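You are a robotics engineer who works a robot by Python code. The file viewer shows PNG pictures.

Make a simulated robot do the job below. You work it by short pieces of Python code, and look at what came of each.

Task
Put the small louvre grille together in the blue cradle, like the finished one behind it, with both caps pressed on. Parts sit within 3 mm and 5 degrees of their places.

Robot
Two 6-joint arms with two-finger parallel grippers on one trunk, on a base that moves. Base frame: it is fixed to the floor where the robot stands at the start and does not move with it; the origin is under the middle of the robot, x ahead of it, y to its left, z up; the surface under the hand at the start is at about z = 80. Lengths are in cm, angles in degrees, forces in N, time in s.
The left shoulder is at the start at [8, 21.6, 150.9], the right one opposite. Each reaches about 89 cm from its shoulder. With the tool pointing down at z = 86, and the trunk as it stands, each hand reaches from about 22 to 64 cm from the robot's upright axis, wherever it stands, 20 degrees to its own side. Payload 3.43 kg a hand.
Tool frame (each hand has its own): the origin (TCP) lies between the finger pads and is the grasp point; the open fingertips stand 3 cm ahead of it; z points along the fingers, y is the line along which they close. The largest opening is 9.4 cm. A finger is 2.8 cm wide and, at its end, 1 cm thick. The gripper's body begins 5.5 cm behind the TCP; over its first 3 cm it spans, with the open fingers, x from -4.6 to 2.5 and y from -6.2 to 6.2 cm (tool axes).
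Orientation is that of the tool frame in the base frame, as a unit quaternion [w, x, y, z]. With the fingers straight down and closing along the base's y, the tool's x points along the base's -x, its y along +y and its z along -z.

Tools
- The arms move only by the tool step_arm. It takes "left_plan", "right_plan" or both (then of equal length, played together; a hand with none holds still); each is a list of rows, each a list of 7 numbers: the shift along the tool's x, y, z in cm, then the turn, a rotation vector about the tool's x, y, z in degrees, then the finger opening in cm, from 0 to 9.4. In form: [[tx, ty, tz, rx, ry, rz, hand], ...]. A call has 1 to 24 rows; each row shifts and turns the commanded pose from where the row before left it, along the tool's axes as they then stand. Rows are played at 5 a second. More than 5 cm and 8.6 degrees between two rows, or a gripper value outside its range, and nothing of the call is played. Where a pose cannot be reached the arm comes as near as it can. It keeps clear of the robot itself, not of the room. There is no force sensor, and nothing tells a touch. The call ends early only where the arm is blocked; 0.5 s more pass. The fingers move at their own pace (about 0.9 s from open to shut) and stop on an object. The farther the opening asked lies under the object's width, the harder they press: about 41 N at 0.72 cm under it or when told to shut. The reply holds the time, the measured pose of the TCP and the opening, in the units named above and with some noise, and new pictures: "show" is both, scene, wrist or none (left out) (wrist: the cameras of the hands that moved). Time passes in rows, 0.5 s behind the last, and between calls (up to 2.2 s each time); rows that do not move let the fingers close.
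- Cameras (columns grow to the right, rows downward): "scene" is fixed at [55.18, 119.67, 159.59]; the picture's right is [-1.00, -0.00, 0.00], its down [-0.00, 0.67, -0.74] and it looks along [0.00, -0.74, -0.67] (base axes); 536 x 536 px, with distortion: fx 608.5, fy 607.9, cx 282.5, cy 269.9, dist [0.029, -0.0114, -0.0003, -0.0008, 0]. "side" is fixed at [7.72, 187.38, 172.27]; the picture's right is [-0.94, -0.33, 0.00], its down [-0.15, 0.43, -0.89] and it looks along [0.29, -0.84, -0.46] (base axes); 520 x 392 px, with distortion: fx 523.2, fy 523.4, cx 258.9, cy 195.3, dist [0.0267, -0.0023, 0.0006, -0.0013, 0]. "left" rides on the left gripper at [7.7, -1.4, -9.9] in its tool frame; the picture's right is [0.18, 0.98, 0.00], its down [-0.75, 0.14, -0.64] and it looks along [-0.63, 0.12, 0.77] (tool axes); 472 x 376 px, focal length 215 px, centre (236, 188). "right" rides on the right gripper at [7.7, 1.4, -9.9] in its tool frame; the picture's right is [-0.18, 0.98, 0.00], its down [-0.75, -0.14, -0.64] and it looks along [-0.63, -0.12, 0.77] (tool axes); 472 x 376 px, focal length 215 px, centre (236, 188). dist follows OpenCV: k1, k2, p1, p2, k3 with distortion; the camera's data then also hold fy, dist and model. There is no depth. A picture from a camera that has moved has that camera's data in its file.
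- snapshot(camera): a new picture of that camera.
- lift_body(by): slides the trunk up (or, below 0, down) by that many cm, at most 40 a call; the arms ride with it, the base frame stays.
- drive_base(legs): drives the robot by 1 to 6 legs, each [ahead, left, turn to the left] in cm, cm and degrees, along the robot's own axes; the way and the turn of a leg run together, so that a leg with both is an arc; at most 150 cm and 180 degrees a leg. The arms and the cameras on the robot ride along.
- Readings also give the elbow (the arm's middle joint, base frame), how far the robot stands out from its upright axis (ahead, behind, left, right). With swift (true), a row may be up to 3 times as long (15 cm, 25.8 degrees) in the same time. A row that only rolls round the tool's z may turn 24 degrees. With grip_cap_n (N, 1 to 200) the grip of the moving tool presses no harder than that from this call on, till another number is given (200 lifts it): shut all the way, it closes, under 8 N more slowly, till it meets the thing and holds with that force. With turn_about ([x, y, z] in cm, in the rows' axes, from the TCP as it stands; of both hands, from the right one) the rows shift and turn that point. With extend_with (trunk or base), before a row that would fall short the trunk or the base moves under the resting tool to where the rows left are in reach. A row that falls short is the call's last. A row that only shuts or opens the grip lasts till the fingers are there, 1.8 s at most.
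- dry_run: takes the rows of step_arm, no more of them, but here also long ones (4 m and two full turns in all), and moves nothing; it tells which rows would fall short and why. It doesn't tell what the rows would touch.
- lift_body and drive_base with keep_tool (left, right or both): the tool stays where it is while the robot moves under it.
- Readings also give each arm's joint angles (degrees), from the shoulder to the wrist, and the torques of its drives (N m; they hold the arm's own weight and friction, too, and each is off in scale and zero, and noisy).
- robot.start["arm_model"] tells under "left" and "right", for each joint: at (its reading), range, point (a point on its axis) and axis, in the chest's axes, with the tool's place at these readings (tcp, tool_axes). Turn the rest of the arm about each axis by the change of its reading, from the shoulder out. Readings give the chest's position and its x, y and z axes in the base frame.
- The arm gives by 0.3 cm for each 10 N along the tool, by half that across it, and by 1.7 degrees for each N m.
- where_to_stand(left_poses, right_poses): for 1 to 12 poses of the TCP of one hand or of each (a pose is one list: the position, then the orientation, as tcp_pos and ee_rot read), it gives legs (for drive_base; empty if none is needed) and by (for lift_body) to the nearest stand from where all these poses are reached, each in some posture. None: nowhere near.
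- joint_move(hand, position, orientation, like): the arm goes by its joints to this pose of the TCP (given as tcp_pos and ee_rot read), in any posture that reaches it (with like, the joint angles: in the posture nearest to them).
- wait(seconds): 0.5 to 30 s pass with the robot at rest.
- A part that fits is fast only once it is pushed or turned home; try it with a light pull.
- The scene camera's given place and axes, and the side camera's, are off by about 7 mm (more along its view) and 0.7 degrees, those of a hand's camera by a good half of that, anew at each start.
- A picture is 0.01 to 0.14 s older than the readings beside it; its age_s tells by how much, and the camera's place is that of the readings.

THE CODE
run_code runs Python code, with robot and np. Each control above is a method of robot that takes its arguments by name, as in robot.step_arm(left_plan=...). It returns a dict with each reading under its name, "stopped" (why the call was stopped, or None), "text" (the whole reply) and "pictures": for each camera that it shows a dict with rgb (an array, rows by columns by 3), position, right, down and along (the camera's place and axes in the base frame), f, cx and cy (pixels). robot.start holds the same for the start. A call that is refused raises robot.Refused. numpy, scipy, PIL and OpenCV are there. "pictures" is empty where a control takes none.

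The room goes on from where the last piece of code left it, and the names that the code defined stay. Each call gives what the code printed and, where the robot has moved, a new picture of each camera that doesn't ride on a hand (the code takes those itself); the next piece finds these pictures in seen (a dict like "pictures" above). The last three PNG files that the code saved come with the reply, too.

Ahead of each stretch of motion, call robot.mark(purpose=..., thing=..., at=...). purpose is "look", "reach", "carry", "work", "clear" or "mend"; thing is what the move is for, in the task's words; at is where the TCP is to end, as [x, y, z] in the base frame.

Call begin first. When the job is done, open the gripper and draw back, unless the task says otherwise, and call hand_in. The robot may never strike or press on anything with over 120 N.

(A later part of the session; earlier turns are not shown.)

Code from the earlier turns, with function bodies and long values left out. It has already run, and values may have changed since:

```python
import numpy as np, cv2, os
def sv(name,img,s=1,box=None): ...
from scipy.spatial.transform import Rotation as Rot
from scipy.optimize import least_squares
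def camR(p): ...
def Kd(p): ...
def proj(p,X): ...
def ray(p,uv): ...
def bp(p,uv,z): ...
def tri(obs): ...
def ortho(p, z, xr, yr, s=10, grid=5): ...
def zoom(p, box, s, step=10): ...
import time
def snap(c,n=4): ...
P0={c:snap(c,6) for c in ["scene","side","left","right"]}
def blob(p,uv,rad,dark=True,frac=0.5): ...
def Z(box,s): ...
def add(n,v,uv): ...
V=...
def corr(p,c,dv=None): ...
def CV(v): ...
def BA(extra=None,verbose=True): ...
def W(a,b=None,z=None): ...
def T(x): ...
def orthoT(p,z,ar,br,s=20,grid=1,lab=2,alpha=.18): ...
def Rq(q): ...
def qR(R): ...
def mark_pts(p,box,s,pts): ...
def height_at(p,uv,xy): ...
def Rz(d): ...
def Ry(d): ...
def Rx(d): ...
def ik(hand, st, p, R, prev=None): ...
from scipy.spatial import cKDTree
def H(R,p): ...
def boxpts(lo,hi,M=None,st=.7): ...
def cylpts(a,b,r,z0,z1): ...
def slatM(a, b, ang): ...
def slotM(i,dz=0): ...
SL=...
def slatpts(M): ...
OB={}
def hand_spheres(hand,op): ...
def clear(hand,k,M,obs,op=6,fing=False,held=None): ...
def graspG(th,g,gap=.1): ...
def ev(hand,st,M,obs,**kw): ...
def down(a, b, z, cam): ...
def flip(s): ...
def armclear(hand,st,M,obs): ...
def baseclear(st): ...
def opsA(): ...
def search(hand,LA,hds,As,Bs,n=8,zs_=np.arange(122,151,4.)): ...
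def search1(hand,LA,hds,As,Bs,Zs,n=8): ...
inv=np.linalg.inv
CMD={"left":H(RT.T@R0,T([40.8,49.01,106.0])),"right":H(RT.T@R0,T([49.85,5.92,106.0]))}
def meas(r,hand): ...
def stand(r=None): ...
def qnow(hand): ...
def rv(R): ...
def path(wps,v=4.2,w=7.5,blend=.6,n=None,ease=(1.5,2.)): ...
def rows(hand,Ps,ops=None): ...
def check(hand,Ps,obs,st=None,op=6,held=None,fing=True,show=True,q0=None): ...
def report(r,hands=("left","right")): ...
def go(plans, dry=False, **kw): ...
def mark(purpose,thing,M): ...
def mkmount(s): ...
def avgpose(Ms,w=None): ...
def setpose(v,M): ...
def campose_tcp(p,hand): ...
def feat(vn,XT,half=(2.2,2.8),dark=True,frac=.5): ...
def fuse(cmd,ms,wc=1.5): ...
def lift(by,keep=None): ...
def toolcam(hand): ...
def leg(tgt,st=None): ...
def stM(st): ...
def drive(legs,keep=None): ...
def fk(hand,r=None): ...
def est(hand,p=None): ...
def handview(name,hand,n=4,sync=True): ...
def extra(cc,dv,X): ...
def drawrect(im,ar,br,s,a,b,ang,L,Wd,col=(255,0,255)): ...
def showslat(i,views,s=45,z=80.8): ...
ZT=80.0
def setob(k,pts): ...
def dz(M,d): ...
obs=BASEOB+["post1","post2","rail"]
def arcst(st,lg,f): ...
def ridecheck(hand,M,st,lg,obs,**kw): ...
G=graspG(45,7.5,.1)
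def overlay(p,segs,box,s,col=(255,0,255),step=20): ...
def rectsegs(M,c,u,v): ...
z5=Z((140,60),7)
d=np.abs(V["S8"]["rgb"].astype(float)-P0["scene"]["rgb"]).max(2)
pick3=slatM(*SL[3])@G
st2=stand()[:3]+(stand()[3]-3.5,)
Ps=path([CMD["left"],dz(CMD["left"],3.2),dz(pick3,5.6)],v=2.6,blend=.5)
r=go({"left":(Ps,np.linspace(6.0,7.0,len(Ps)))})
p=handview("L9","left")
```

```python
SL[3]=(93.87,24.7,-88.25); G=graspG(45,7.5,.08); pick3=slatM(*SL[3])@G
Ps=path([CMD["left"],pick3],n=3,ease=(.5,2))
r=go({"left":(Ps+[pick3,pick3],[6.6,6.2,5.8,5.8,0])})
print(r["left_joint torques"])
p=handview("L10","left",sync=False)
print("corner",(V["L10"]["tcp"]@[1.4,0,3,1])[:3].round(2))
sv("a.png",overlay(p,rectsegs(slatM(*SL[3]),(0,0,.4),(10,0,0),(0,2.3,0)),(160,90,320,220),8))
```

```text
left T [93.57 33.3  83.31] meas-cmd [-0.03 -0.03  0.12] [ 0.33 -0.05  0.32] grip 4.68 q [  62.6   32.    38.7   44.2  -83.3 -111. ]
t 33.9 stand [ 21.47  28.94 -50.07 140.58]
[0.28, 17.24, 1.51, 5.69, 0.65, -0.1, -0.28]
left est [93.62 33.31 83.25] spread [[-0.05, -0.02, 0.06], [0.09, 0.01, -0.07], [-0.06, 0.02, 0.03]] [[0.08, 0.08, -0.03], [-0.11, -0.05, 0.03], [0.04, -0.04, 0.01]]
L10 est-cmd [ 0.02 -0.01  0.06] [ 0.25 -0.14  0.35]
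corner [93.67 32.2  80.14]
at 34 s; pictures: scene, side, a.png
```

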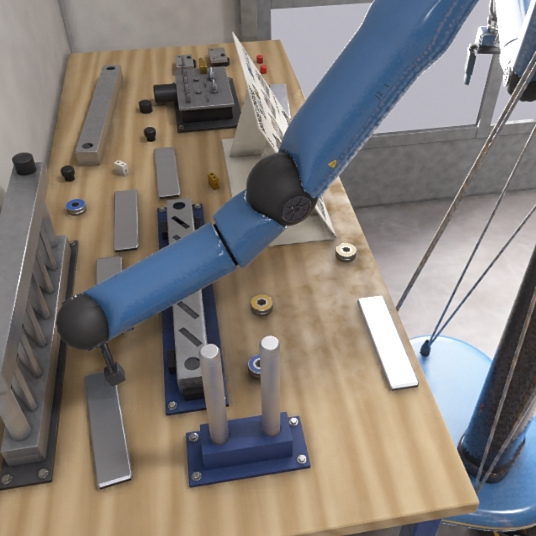

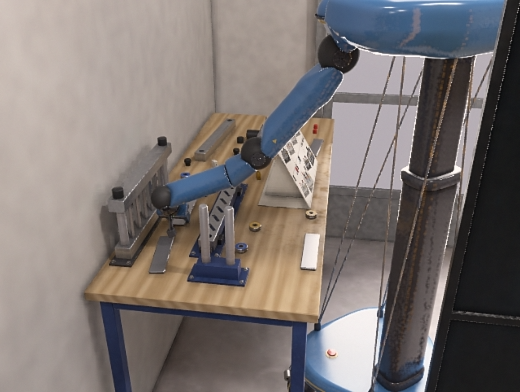

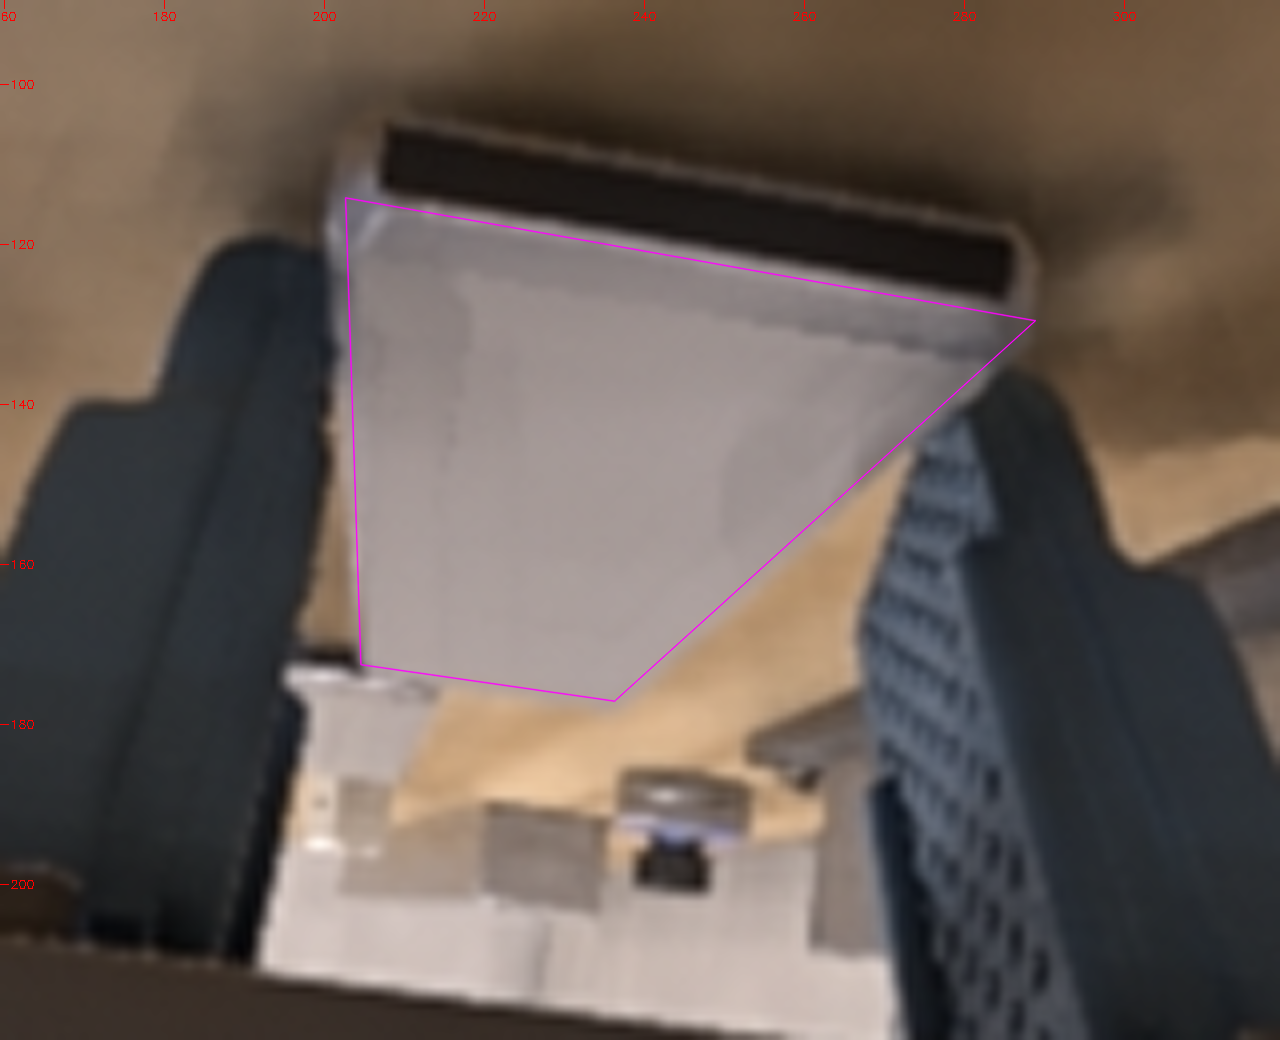

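```python
SW,STH=4.7,.9
def slatM(a,b,ang):
    e=Rz(ang)[:,0]; n=np.array([0,0,1.]); return H(np.c_[e,np.cross(n,e),n],[a,b,ZT+STH/2])
def graspG(th,g,gap=.1):
    t=np.radians(th); z=np.array([np.sin(t),0,-np.cos(t)]); x=np.array([-np.cos(t),0,-np.sin(t)])
    C=np.array([-g,0,-STH/2+gap]); return H(np.c_[x,np.cross(z,x),z],C-1.4*x-3*z)
def slatpts(M): return boxpts((-10,-SW/2,-STH/2),(10,SW/2,STH/2),M)
SLH=35.1
Gs=inv(slatM(*SL[3]))@V["L10"]["tcp"]; print(Gs.round(3)); print(graspG(45,7.5,.14).round(3))
def interp(A,B,f):
    return H(A[:3,:3]@Rot.from_rotvec(Rot.from_matrix(A[:3,:3].T@B[:3,:3]).as_rotvec()*f).as_matrix(),A[:3,3]*(1-f)+B[:3,3]*f)
def at(M,a,b,z): M=M.copy(); M[:3,3]=[a,b,z]; return M
hv=slotM(1,5.5)@Gs; A=CMD["left"]
print(hv[:3,3],np.linalg.norm(rv(A[:3,:3].T@hv[:3,:3])))
wps=[A,at(A,93.0,33.3,88),at(interp(A,hv,.3),88.5,35,98),at(interp(A,hv,.75),82,38,106.5),dz(hv,1.2),hv]
Ps=path(wps,v=3.5,w=7,blend=.8,ease=(2,2.5))
held=slatpts(inv(Gs))
setob("flat3",slatpts(slatM(*SL[3])))
check("left",Ps,obs+["flat2","flat4"],op=4.7,held=held)
print([round((M@inv(Gs)@[10,0,0,1])[2],1) for M in Ps])
```

```text
[[-0.71  -0.006  0.704 -8.618]
 [-0.003  1.     0.006  0.015]
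 [-0.704  0.003 -0.71   2.805]
 [ 0.     0.     0.     1.   ]]
[[-0.707  0.     0.707 -8.631]
 [ 0.     1.     0.     0.   ]
 [-0.707  0.    -0.707  2.801]
 [ 0.     0.     0.     1.   ]]
[ 77.61367088  39.69523502 104.91809072] 103.11564616905781
0 [93.5 33.3 84. ] [  63.   31.   42.   44.  -85. -110.] (1.6, 'model', 'body')
1 [93.1 33.4 86.4] [  63.   28.   53.   43.  -90. -105.] (2.1, 'model', 'body')
2 [92.3 33.6 89.2] [  62.   24.   65.   41.  -96. -102.] (2.8, 'model', 'body')
3 [91.4 33.9 91.5] [  61.   21.   75.   36. -100. -100.] (3.7, 'model', 'body')
4 [90.4 34.3 93.8] [  60.   19.   84.   32. -104. -101.] (4.5, 'rail', 'held')
5 [89.4 34.7 95.9] [  59.   18.   92.   27. -108. -102.] (3.3, 'rail', 'held')
6 [88.4 35.1 97.9] [  57.   16.   99.   22. -111. -104.] (2.4, 'rail', 'held')
7 [87.4 35.5 99.3] [  56.   15.  105.   17. -113. -108.] (1.7, 'rail', 'held')
8 [ 86.5  35.9 100.6] [  54.   13.  110.   12. -115. -112.] (1.4, 'rail', 'held')
9 [ 85.5  36.4 101.9] [  52.   11.  115.    6. -116. -116.] (1.4, 'rail', 'held')
10 [ 84.6  36.8 103.2] [  50.   10.  120.    0. -116. -121.] (1.6, 'rail', 'held')
11 [ 83.6  37.3 104.4] [  48.    8.  125.   -6. -116. -126.] (2.0, 'rail', 'held')
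12 [ 82.6  37.7 105.5] [  46.    6.  129.  -11. -115. -130.] (2.4, 'rail', 'held')
13 [ 81.6  38.2 106.2] [  44.    3.  132.  -16. -112. -135.] (2.7, 'rail', 'held')
14 [ 80.4  38.6 106.3] [  42.   -1.  135.  -21. -107. -138.] (2.5, 'rail', 'held')
15 [ 79.3  39.1 106.2] [  40.   -6.  137.  -26. -101. -141.] (2.4, 'rail', 'held')
16 [ 78.3  39.4 105.8] [  38.  -10.  139.  -29.  -95. -142.] (2.2, 'rail', 'held')
17 [ 77.8  39.6 105.2] [  37.  -13.  138.  -31.  -91. -142.] (1.7, 'rail', 'held')
18 [ 77.6  39.7 104.9] [  37.  -14.  138.  -32.  -90. -142.] (1.5, 'rail', 'held')
left rows 19 clear (1.4, 'rail', 'held', 8) joint margin -1 maxD 66.2 max dq 12
[np.float64(81.3), np.float64(83.4), np.float64(85.2), np.float64(85.9), np.float64(86.4), np.float64(86.9), np.float64(87.2), np.float64(87.1), np.float64(87.0), np.float64(87.0), np.float64(87.1), np.float64(87.4), np.float64(87.8), np.float64(87.9), np.float64(87.7), np.float64(87.4), np.float64(87.0), np.float64(86.5), np.float64(86.3)]
at 34 s; pictures: none, as the robot has not moved
```

```python
from scipy.optimize import minimize
def bez(A,B,x,t):
    t=np.asarray(t)[:,None]; b=[(1-t)**3,3*t*(1-t)**2,3*t*t*(1-t),t**3]
    rB=rv(A[:3,:3].T@B[:3,:3]); p0,p3=A[:3,3],B[:3,3]
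    P=b[0]*p0+b[1]*(p0+(p3-p0)/3+x[0:3])+b[2]*(p0+(p3-p0)*2/3+x[3:6])+b[3]*p3
    r=b[1]*(rB/3+2*x[6:9])+b[2]*(rB*2/3+2*x[9:12])+b[3]*rB
    Rs=A[:3,:3]@Rot.from_rotvec(np.radians(r)).as_matrix()
    return [H(R,p) for R,p in zip(Rs,P)]
def optpath(hand,A,B,obs,held=None,op=5,st=None,want=4.,x0=None,jm=9,q0=None,N=15):
    st=st or stand(); tree=cKDTree(np.vstack([OB[o] for o in obs]))
    c0,r0,nm=hand_spheres(hand,op)
    if held is not None: c0=np.vstack([c0,held]); r0=np.r_[r0,np.zeros(len(held))]
    t9=np.linspace(0,1,7)[:,None]; ts=np.linspace(0,1,N)
    def evalp(Ms):
        d=[];m=[];Q=[];prev=q0
        for M in Ms:
            k=ik(hand,st,M[:3,3],M[:3,:3],prev)
            c=c0@M[:3,:3].T+M[:3,3]; r=r0
            if k is None:
                s=1 if hand=="left" else -1; Sh=np.array([st[0],st[1],st[3]])+Rz(st[2])@np.array([7.97,21.56*s,0])
                m.append(-3*(np.linalg.norm(M[:3,3]-20.5*M[:3,2]-Sh)-66)); Q.append(Q[-1] if Q else np.zeros(6))
            else:
                c=np.vstack([c,k["w"]-k["fx"]*28*t9,k["el"]+(k["sh"]-k["el"])*t9[:3]]); r=np.r_[r0,[4.5]*7,[5.2]*3]
                m.append(min(k["marg"],(67.6-k["D"])*8,abs(k["q"][4])-15)); Q.append(k["q"]); prev=k["q"]
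            dd=np.minimum(tree.query(c,distance_upper_bound=14)[0],np.where(c[:,0]>41,c[:,2]-ZT,99))-r; d.append(min(dd.min(),12))
        return np.array(d),np.array(m),np.array(Q)
    de,me,_=evalp([A,B]); tgt=np.minimum(want,np.minimum(de[0]+ts*14,de[1]+(1-ts)*14)); mt=np.minimum(jm,np.minimum(me[0]+ts*30,me[1]+(1-ts)*30))
    def res(x):
        Ms=bez(A,B,x,ts); d,m,Q=evalp(Ms)
        dp=np.diff([M[:3,3] for M in Ms],axis=0)
        dr=np.array([rv(a[:3,:3].T@b_[:3,:3]) for a,b_ in zip(Ms[:-1],Ms[1:])])
        return np.r_[4*np.maximum(0,tgt-d),1.2*np.maximum(0,mt-m),dp.ravel()*.6,dr.ravel()*.25,np.diff(Q,axis=0).ravel()*.06]
    s=least_squares(res,np.zeros(12) if x0 is None else np.array(x0,float),diff_step=None,x_scale=3,max_nfev=25,jac=lambda x:(lambda f0:np.array([(res(x+.15*e)-f0)/.15 for e in np.eye(12)]).T)(res(x)))
    Ms=bez(A,B,s.x,np.linspace(0,1,25)); print("opt",s.x.round(1),round(s.cost,1))
    return Ms
def heldpts(Gs): return boxpts((-10,-SW/2,-STH/2),(10,SW/2,STH/2),inv(Gs),st=2.4)
t0=time.time()
Ms=optpath("left",dz(A,1.5),dz(hv,1.0),obs+["flat2","flat4"],held=heldpts(Gs),op=4.7,x0=[0,0,4,0,0,4]+[0]*6)
print(time.time()-t0)
Ps=path([A]+Ms+[hv],v=3.5,w=7,blend=.5,ease=(2,2.5))
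check("left",Ps,obs+["flat2","flat4"],op=4.7,held=held)
go({"left":(Ps,0)},dry=True)
```

```text
opt [ 1.1  0.3  2.9  6.7  0.1 14.5 -2.3 -7.4  0.9 -9.9  5.1  2.4] 42.8
9.958948850631714
0 [93.5 33.4 84. ] [  63.   31.   42.   44.  -85. -110.] (1.6, 'model', 'body')
1 [93.1 33.7 86. ] [  63.   27.   54.   42.  -89. -108.] (2.2, 'model', 'body')
2 [92.3 34.2 88.5] [  62.   23.   67.   39.  -94. -107.] (3.0, 'model', 'body')
3 [91.6 34.6 90.9] [  62.   19.   77.   35.  -97. -107.] (3.9, 'model', 'body')
4 [91.1 35.1 93.1] [  61.   17.   86.   31.  -99. -107.] (4.8, 'model', 'body')
5 [90.5 35.4 95.3] [  60.   15.   94.   27. -101. -108.] (5.0, 'rail', 'held')
6 [90.  35.8 97.3] [  58.   14.  100.   23. -103. -110.] (4.7, 'rail', 'held')
7 [89.4 36.2 99.2] [  57.   13.  106.   18. -104. -112.] (4.6, 'rail', 'held')
8 [ 88.8  36.5 101. ] [  55.   11.  112.   13. -105. -114.] (4.6, 'rail', 'held')
9 [ 88.2  36.9 102.6] [  54.   10.  117.    7. -106. -117.] (4.6, 'rail', 'held')
10 [ 87.4  37.2 104.1] [  52.    9.  121.    2. -106. -121.] (4.6, 'rail', 'held')
11 [ 86.5  37.5 105.4] [  50.    7.  125.   -4. -106. -125.] (4.6, 'rail', 'held')
12 [ 85.5  37.9 106.4] [  47.    5.  128.   -9. -105. -129.] (4.5, 'rail', 'held')
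13 [ 84.3  38.3 107.2] [  45.    3.  132.  -15. -103. -133.] (4.3, 'rail', 'held')
14 [ 82.8  38.6 107.5] [  43.   -1.  135.  -20. -101. -136.] (4.0, 'rail', 'held')
15 [ 81.   39.  107.3] [  41.   -5.  137.  -25.  -98. -140.] (3.6, 'rail', 'held')
16 [ 79.   39.4 106.5] [  38.  -10.  139.  -29.  -94. -142.] (2.9, 'rail', 'held')
17 [ 77.9  39.6 105.4] [  37.  -13.  139.  -31.  -91. -142.] (1.9, 'rail', 'held')
18 [ 77.6  39.7 104.9] [  37.  -14.  138.  -32.  -90. -142.] (1.5, 'rail', 'held')
left rows 19 clear (1.5, 'rail', 'held', 18) joint margin 8 maxD 66.2 max dq 13
every row is in reach
at 34 s; pictures: scene, side
```

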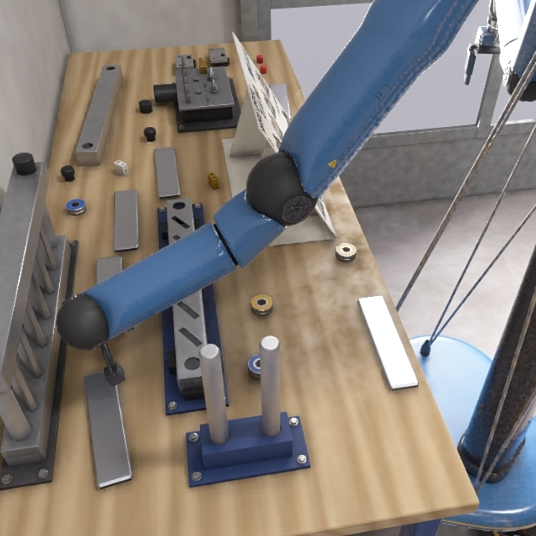

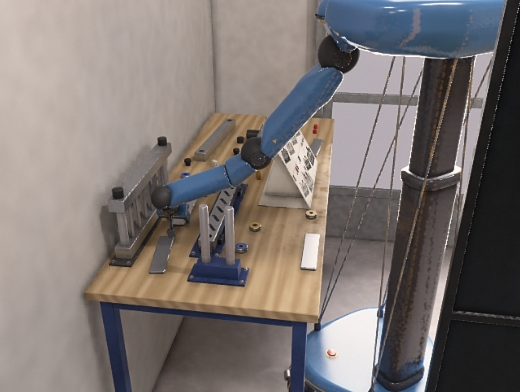

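```python
mark("carry","slat",hv)
r=go({"left":(Ps[:3],0)})
p=handview("L11","left",sync=False)
sv("a.png",overlay(p,rectsegs(V["L11"]["tcp"]@inv(Gs),(0,0,STH/2),(10,0,0),(0,SW/2,0)),(160,90,320,220),8))
```

```text
left T [92.23 34.08 88.65] meas-cmd [-0.06 -0.09  0.13] [ 0.15 -0.23  0.01] grip 4.68 q [  62.2   22.    68.1   38.8  -93.9 -106.2]
t 35.1 stand [ 21.5   28.96 -50.07 140.56]
left est [92.27 34.07 88.65] spread [[-0.03, 0.0, -0.0], [0.12, -0.03, -0.05], [-0.13, 0.03, 0.08]] [[-0.03, -0.01, 0.03], [0.01, 0.07, 0.0], [0.03, -0.08, -0.05]]
L11 est-cmd [-0.03 -0.1   0.13] [ 0.18 -0.22 -0.03]
at 35 s; pictures: scene, side, a.png
```

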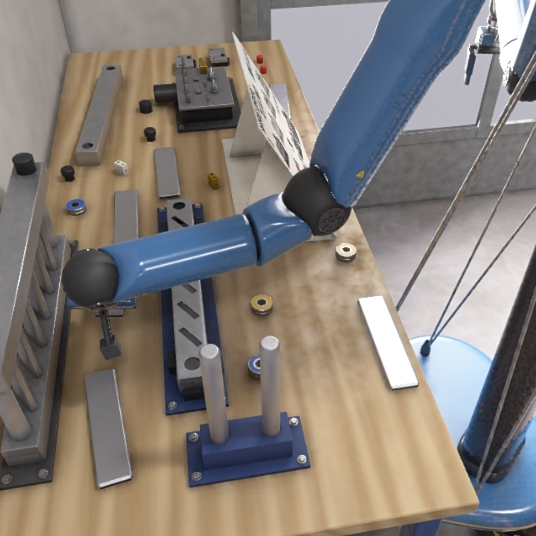

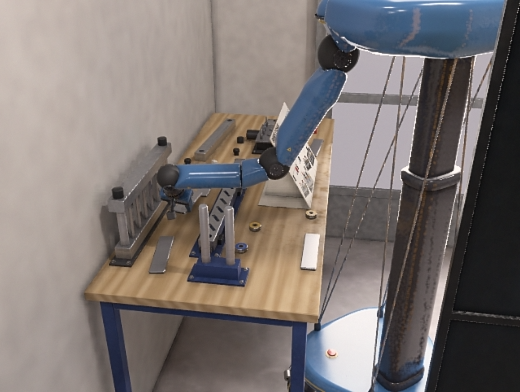

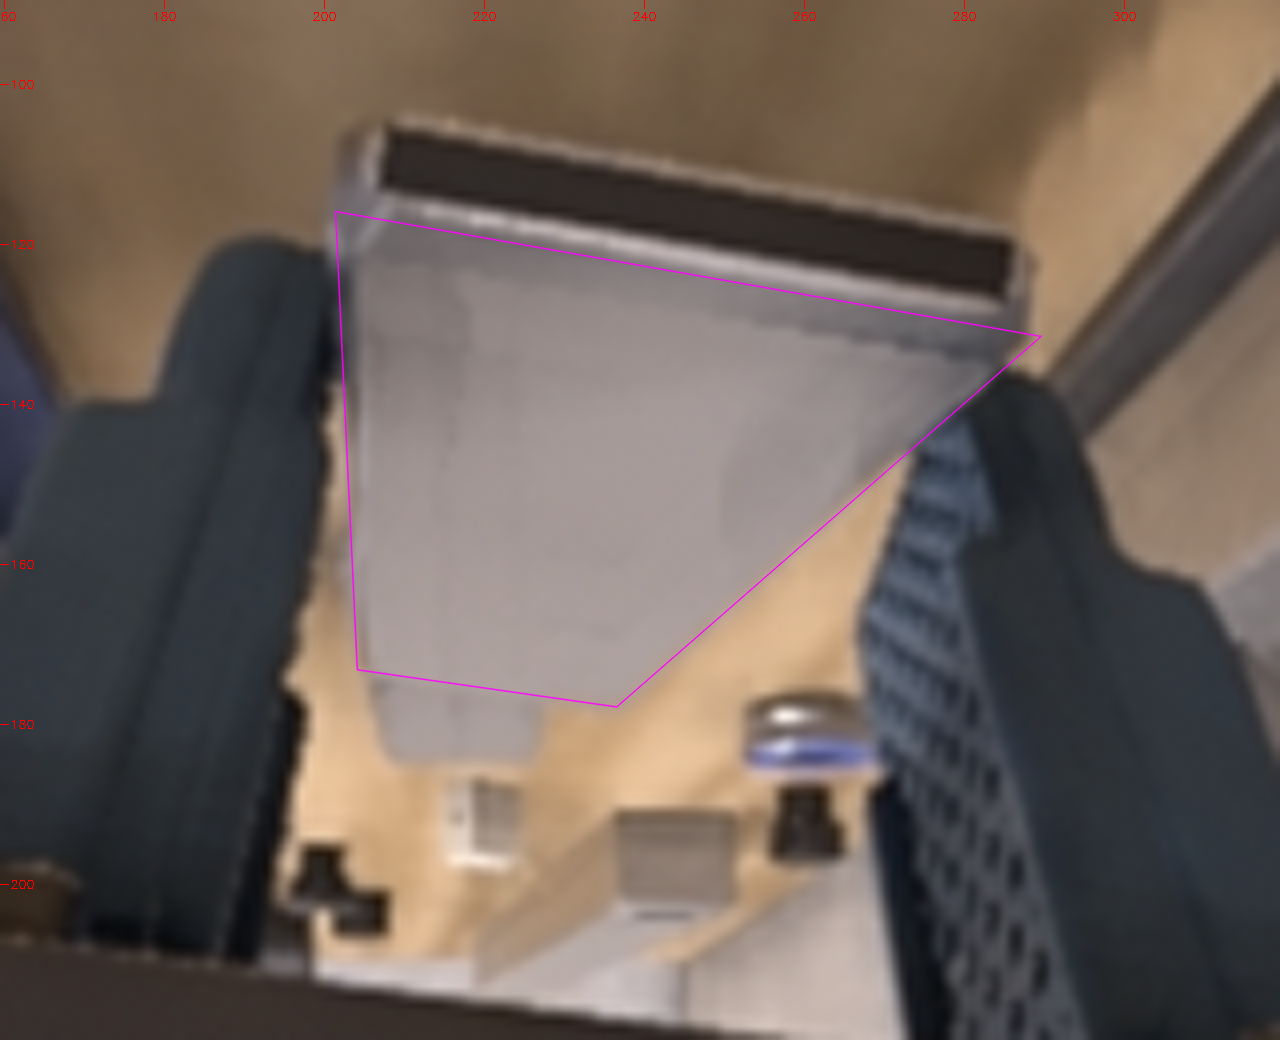

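```python
Ps2=path(Ps[2:],v=3.5,w=7.2,blend=.3,ease=(1.5,2.5))
r=go({"left":(Ps2,0)})
p=handview("L12","left")
def slotsegs(i,z=84.85):
    M=slotM(i); M[2,3]=z
    return rectsegs(M,(0,0,0),(0,4.85/2,0),(0,0,1.05/2))
Ms_=V["L12"]["tcp"]@inv(Gs)
print("slat tip",(Ms_@[10,0,0,1])[:3].round(2),"slot",slotM(1)[:2,3],"tilt",rv(Ms_[:3,:3]@slotM(1)[:3,:3].T).round(2))
sv("a.png",overlay(p,rectsegs(Ms_,(-.25,0,STH/2),(9.75,0,0),(0,SW/2,0))+slotsegs(1)+slotsegs(2),(160,90,320,220),8))
V["S12"]=dict(snap("scene"),cam="scene")
def boxsegs(M,h):
    s=[]
    for i in range(3):
        j,k=[(1,2),(0,2),(0,1)][i]
        for sj in(-1,1):
            for sk in(-1,1):
                a=np.zeros(3);a[j]=sj*h[j];a[k]=sk*h[k];b_=a.copy();a[i]=-h[i];b_[i]=h[i]; s.append(((M@np.r_[a,1])[:3],(M@np.r_[b_,1])[:3]))
    return s
sv("b.png",overlay(CV("S12"),boxsegs(Ms_,(10,SW/2,STH/2)),(140,210,260,380),7))
```

```text
left T [ 77.44  39.57 104.9 ] meas-cmd [-0.17 -0.13 -0.02] [ 0.07 -0.24  0.5 ] grip 4.68 q [  36.4  -14.2  138.4  -32.3  -90.1 -141. ]
t 38.7 stand [ 21.45  28.93 -50.07 140.7 ]
left est [ 77.53  39.56 104.98] spread [[-0.09, 0.01, -0.08], [0.12, 0.0, -0.02], [-0.04, -0.01, 0.14]] [[0.04, 0.01, 0.07], [-0.04, 0.08, -0.02], [-0.0, -0.12, -0.08]]
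L12 est-cmd [-0.09 -0.13  0.06] [ 0.03 -0.24  0.43]
slat tip [79.88 41.22 86.37] slot [79.9  41.32] tilt [ 0.03 -0.24  0.43]
at 39 s; pictures: scene, side, a.png, b.png
```

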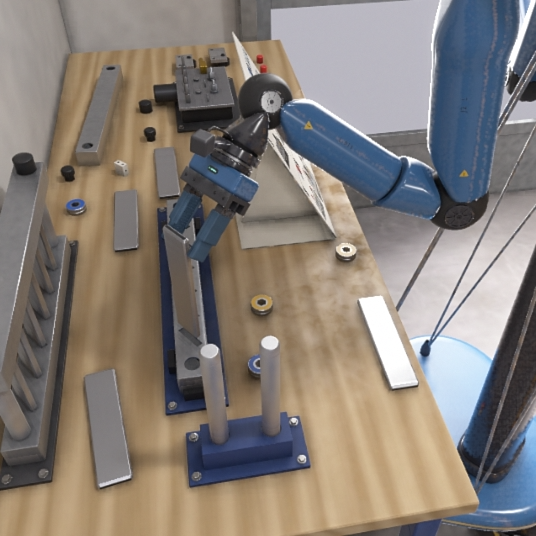

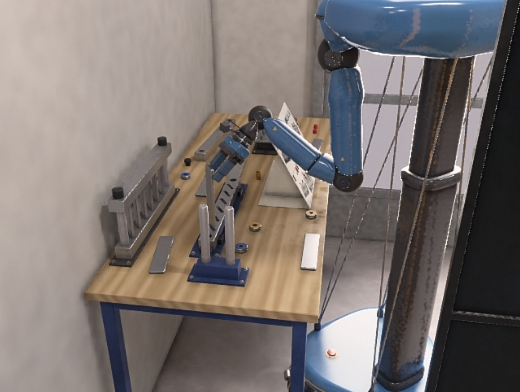

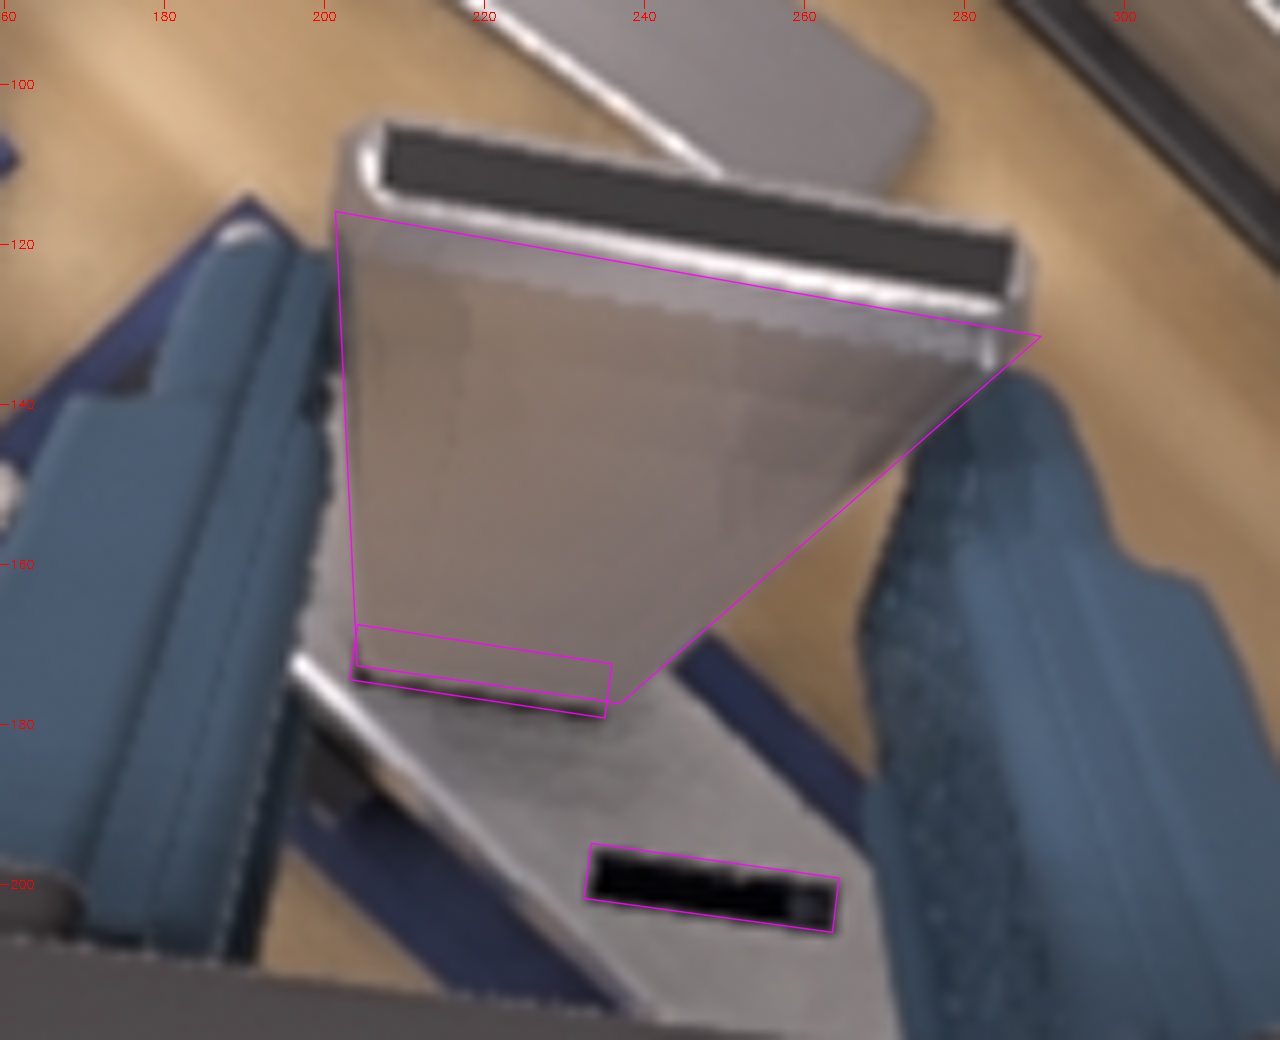

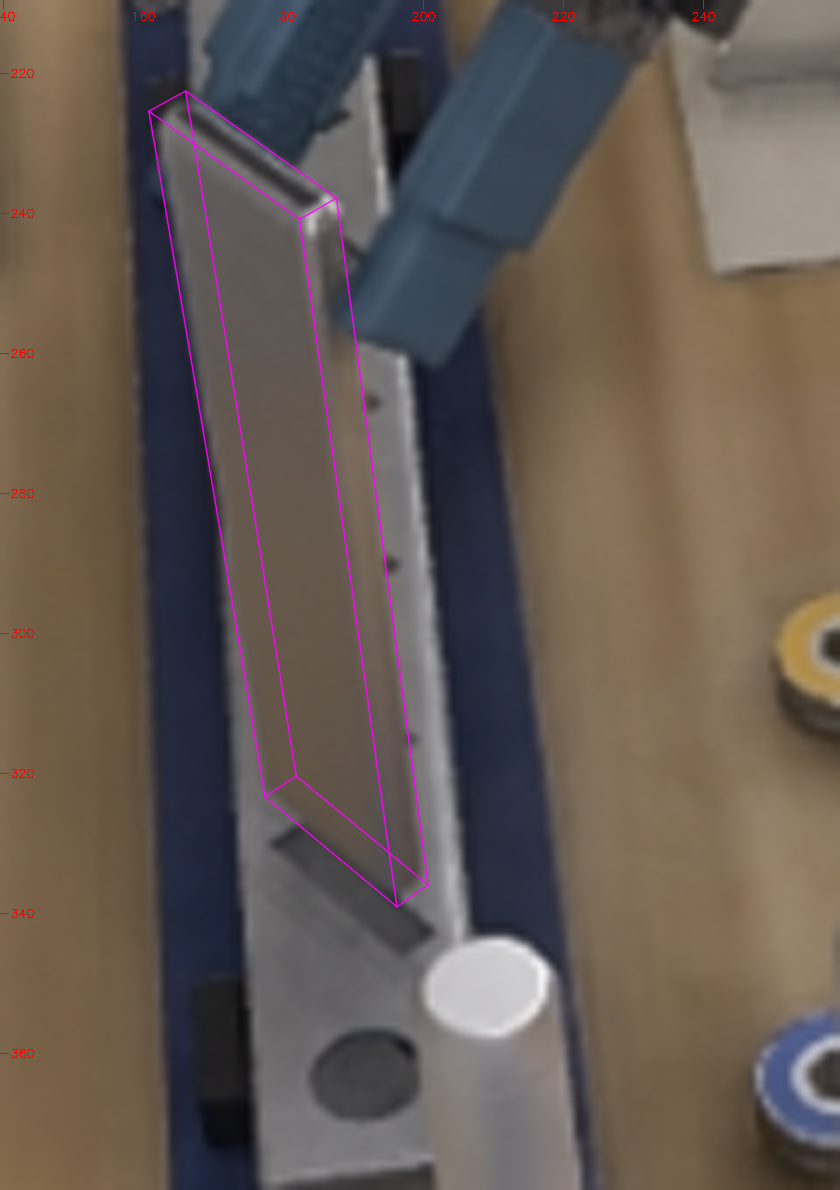

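```python
def slotT(i,d,G_,off=(0,0)):
    M=slotM(i,d); M[:2,3]+=off; return M@G_
Ps=path([CMD["left"],slotT(1,4.6,Gs),slotT(1,3.2,Gs)],v=.8,w=1,blend=.2,ease=(1,1.5))
r=go({"left":(Ps,0)})
print(r["left_joint torques"])
p=handview("L13","left",sync=False)
def slatstate(vn,i,G_):
    M=V[vn]["tcp"]@inv(G_); print("slat tip",(M@[10,0,0,1])[:3].round(2),"top",(M@[-10,0,0,1])[:3].round(2),"slot",slotM(i)[:2,3].round(2),"tilt",rv(M[:3,:3]@slotM(i)[:3,:3].T).round(2)); return M
Ms_=slatstate("L13",1,Gs)
sv("a.png",overlay(p,rectsegs(Ms_,(-.25,0,STH/2),(9.75,0,0),(0,SW/2,0))+slotsegs(2),(160,90,320,220),7))
```

```text
left T [ 77.57  39.66 103.21] meas-cmd [-0.04 -0.04  0.59] [ 0.12 -0.14 -0.01] grip 4.68 q [  37.   -15.7  136.1  -31.8  -86.6 -139.8]
t 39.8 stand [ 21.43  28.93 -50.07 140.7 ]
[0.61, 4.99, 1.6, 7.22, -0.53, 0.91, -0.34]
left est [ 77.63  39.66 103.22] spread [[-0.06, -0.01, -0.01], [0.13, -0.03, -0.06], [-0.11, 0.05, 0.11]] [[0.05, 0.04, 0.04], [-0.05, -0.04, -0.04], [-0.0, -0.01, 0.0]]
L13 est-cmd [ 0.01 -0.03  0.6 ] [ 0.07 -0.18 -0.05]
slat tip [79.97 41.31 84.61] top [ 79.91  41.29 104.61] slot [79.9  41.32] tilt [ 0.07 -0.18 -0.05]
at 40 s; pictures: scene, side, a.png
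```

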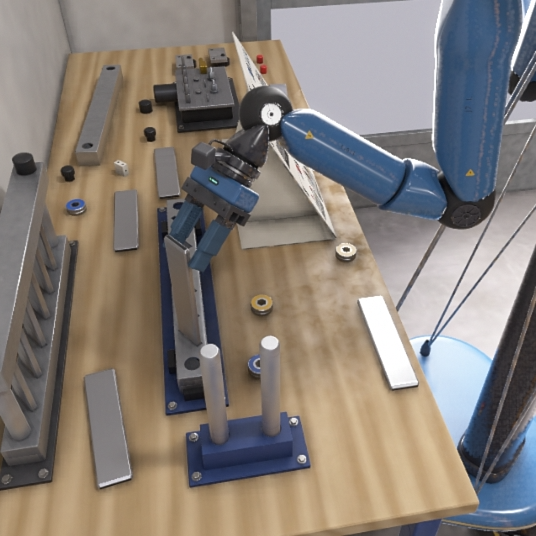

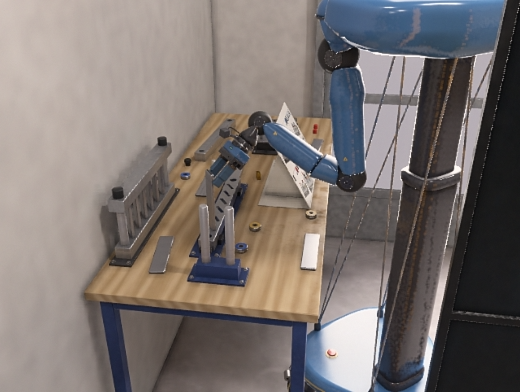

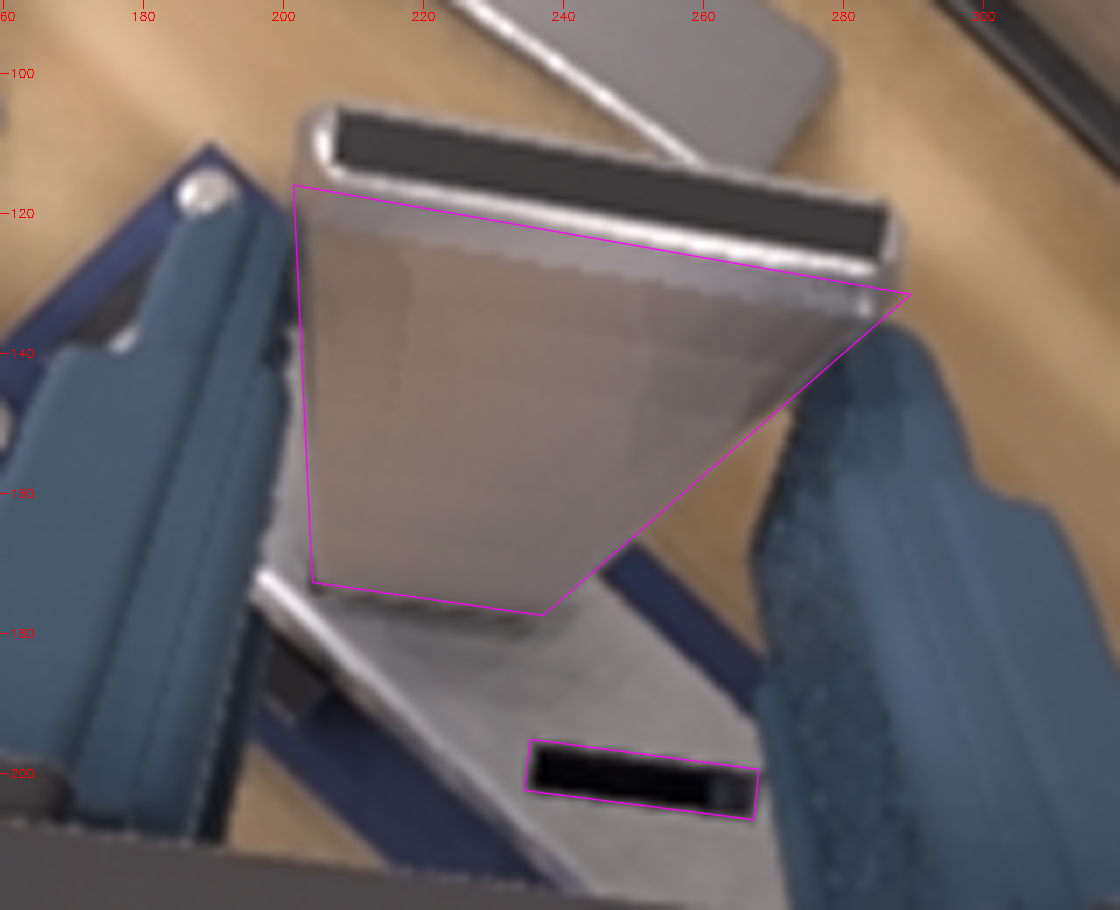

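```python
V["S13"]=dict(snap("scene",6),cam="scene"); V["D13"]=dict(snap("side",6),cam="side")
sv("a.png",np.hstack([zoom(CV("S13"),(165,310,215,360),14),overlay(CV("S13"),slotsegs(1)+boxsegs(Ms_,(10,SW/2,STH/2)),(165,310,215,360),14,step=10)]))
sv("b.png",np.hstack([zoom(CV("S7"),(165,310,215,360),14),zoom(CV("S12"),(165,310,215,360),14)]))
sv("c.png",np.vstack([zoom(CV("L13"),(195,160,275,212),14),zoom(CV("L12"),(195,160,275,212),14)]))
```

```text
at 40 s; pictures: a.png, b.png, c.png
```

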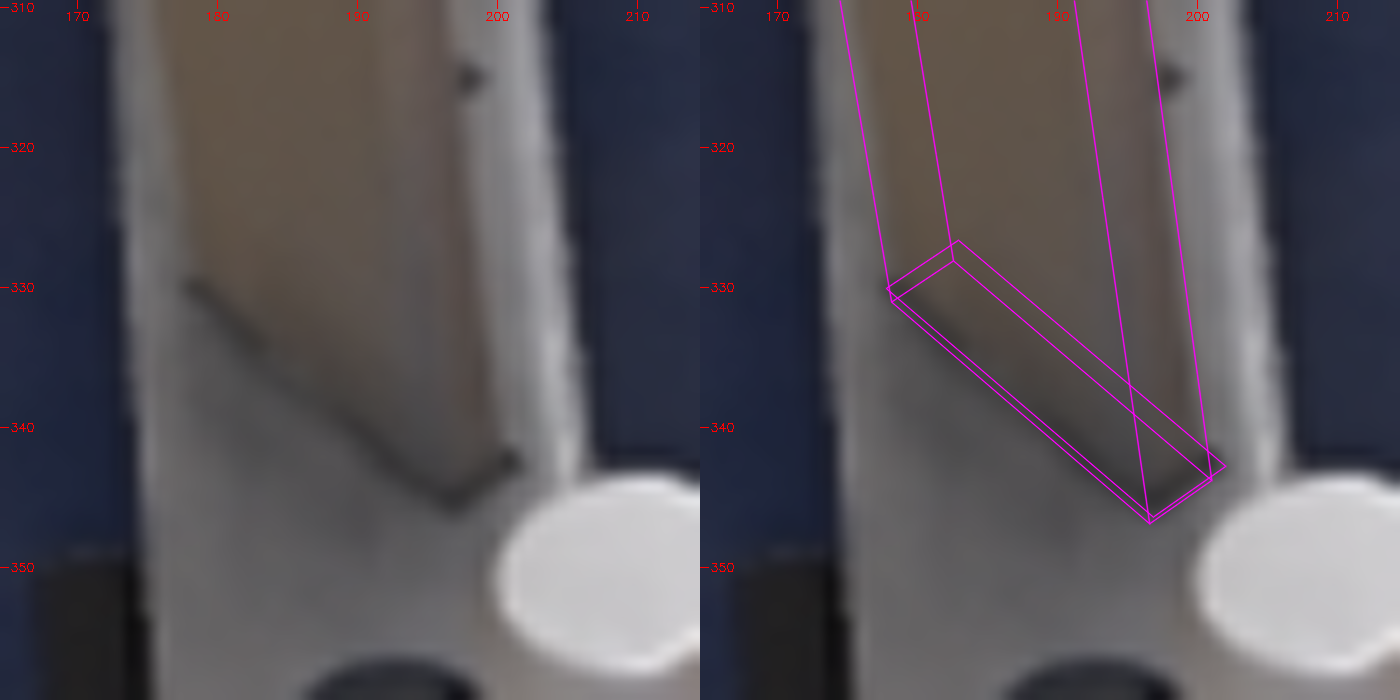

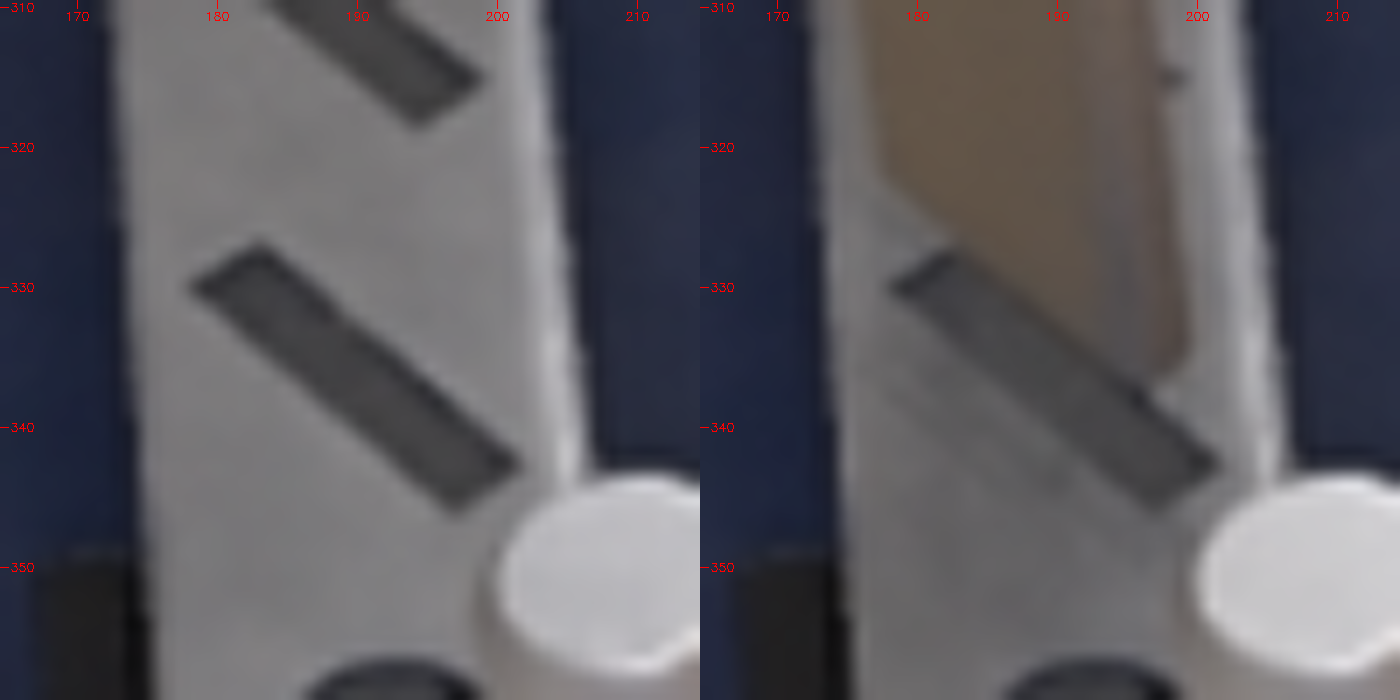

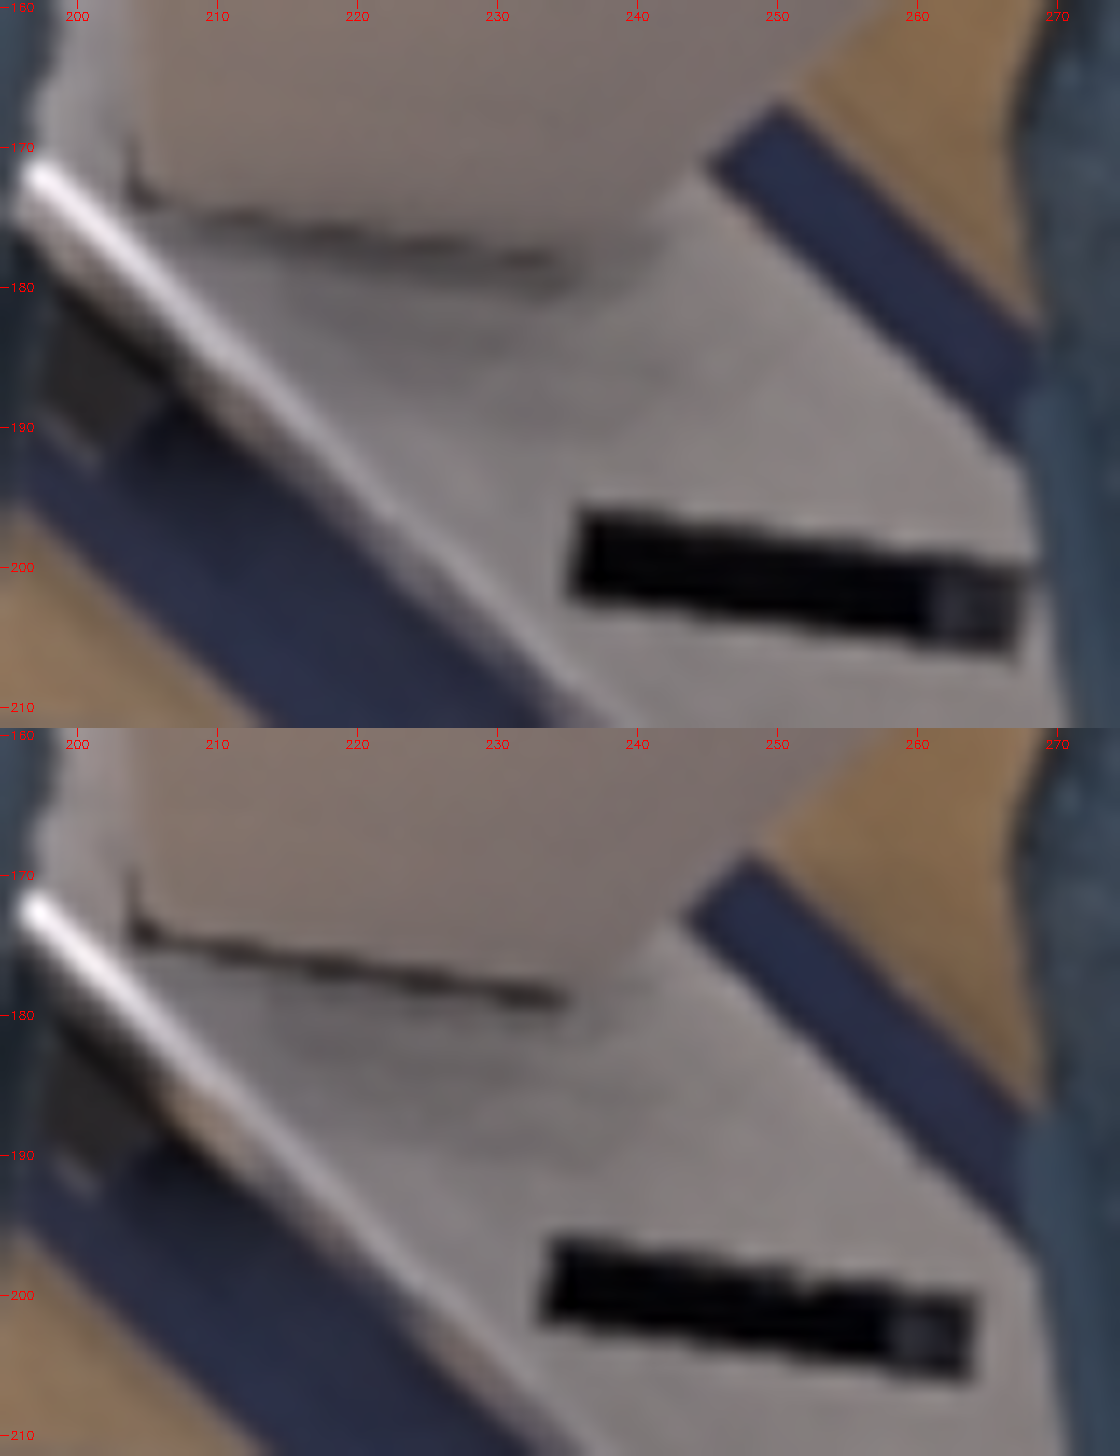

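```python
def inhand(G_,dw=0,dn=0,de=0):
    # the tip lies dw, dn farther along the slat's w, n than thought, and de farther along e
    Rr=Rot.from_rotvec([0,-dn/17.5,dw/17.5]).as_matrix(); c=np.array([-7.5,0,0])
    return inv(H(Rr,c-Rr@c+[de,0,0]))@G_
print(slotM(1)[:3,1])
Gs=inhand(Gs,dw=.14,de=-.15)
slatstate("L13",1,Gs)
off=(-.03,.02)
mark("mend","slat",slotT(1,3.3,Gs))
Ps=[interp(CMD["left"],slotT(1,4.3,Gs,off),.6),slotT(1,4.3,Gs,off),slotT(1,4.2,Gs,off),slotT(1,3.8,Gs,off),slotT(1,3.3,Gs,off)]
r=go({"left":(Ps,0)})
print(r["left_joint torques"])
p=handview("L14","left",sync=False); Ms_=slatstate("L14",1,Gs)
sv("a.png",zoom(CV("L14"),(195,150,275,212),12))
```

```text
[ 0.57500525 -0.81814972  0.        ]
slat tip [80.05 41.2  84.76] top [ 79.9   41.3  104.76] slot [79.9  41.32] tilt [-0.3  -0.44 -0.05]
left T [ 77.65  39.83 103.1 ] meas-cmd [0.06 0.12 0.53] [ 0.13 -0.06 -0.19] grip 4.68 q [  36.7  -15.5  135.9  -32.3  -87.  -140. ]
t 41.1 stand [ 21.44  28.93 -50.07 140.7 ]
[0.4, 5.21, 1.56, 7.18, -0.56, 0.87, -0.3]
left est [ 77.66  39.77 103.19] spread [[-0.01, 0.06, -0.09], [0.09, -0.0, 0.0], [-0.12, -0.07, 0.12]] [[-0.08, -0.02, -0.09], [0.09, 0.07, 0.06], [-0.01, -0.07, 0.05]]
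L14 est-cmd [0.07 0.06 0.62] [ 0.21 -0.04 -0.1 ]
slat tip [79.96 41.47 84.73] top [ 79.94  41.39 104.73] slot [79.9  41.32] tilt [ 0.21 -0.04 -0.1 ]
at 41 s; pictures: scene, side, a.png
```

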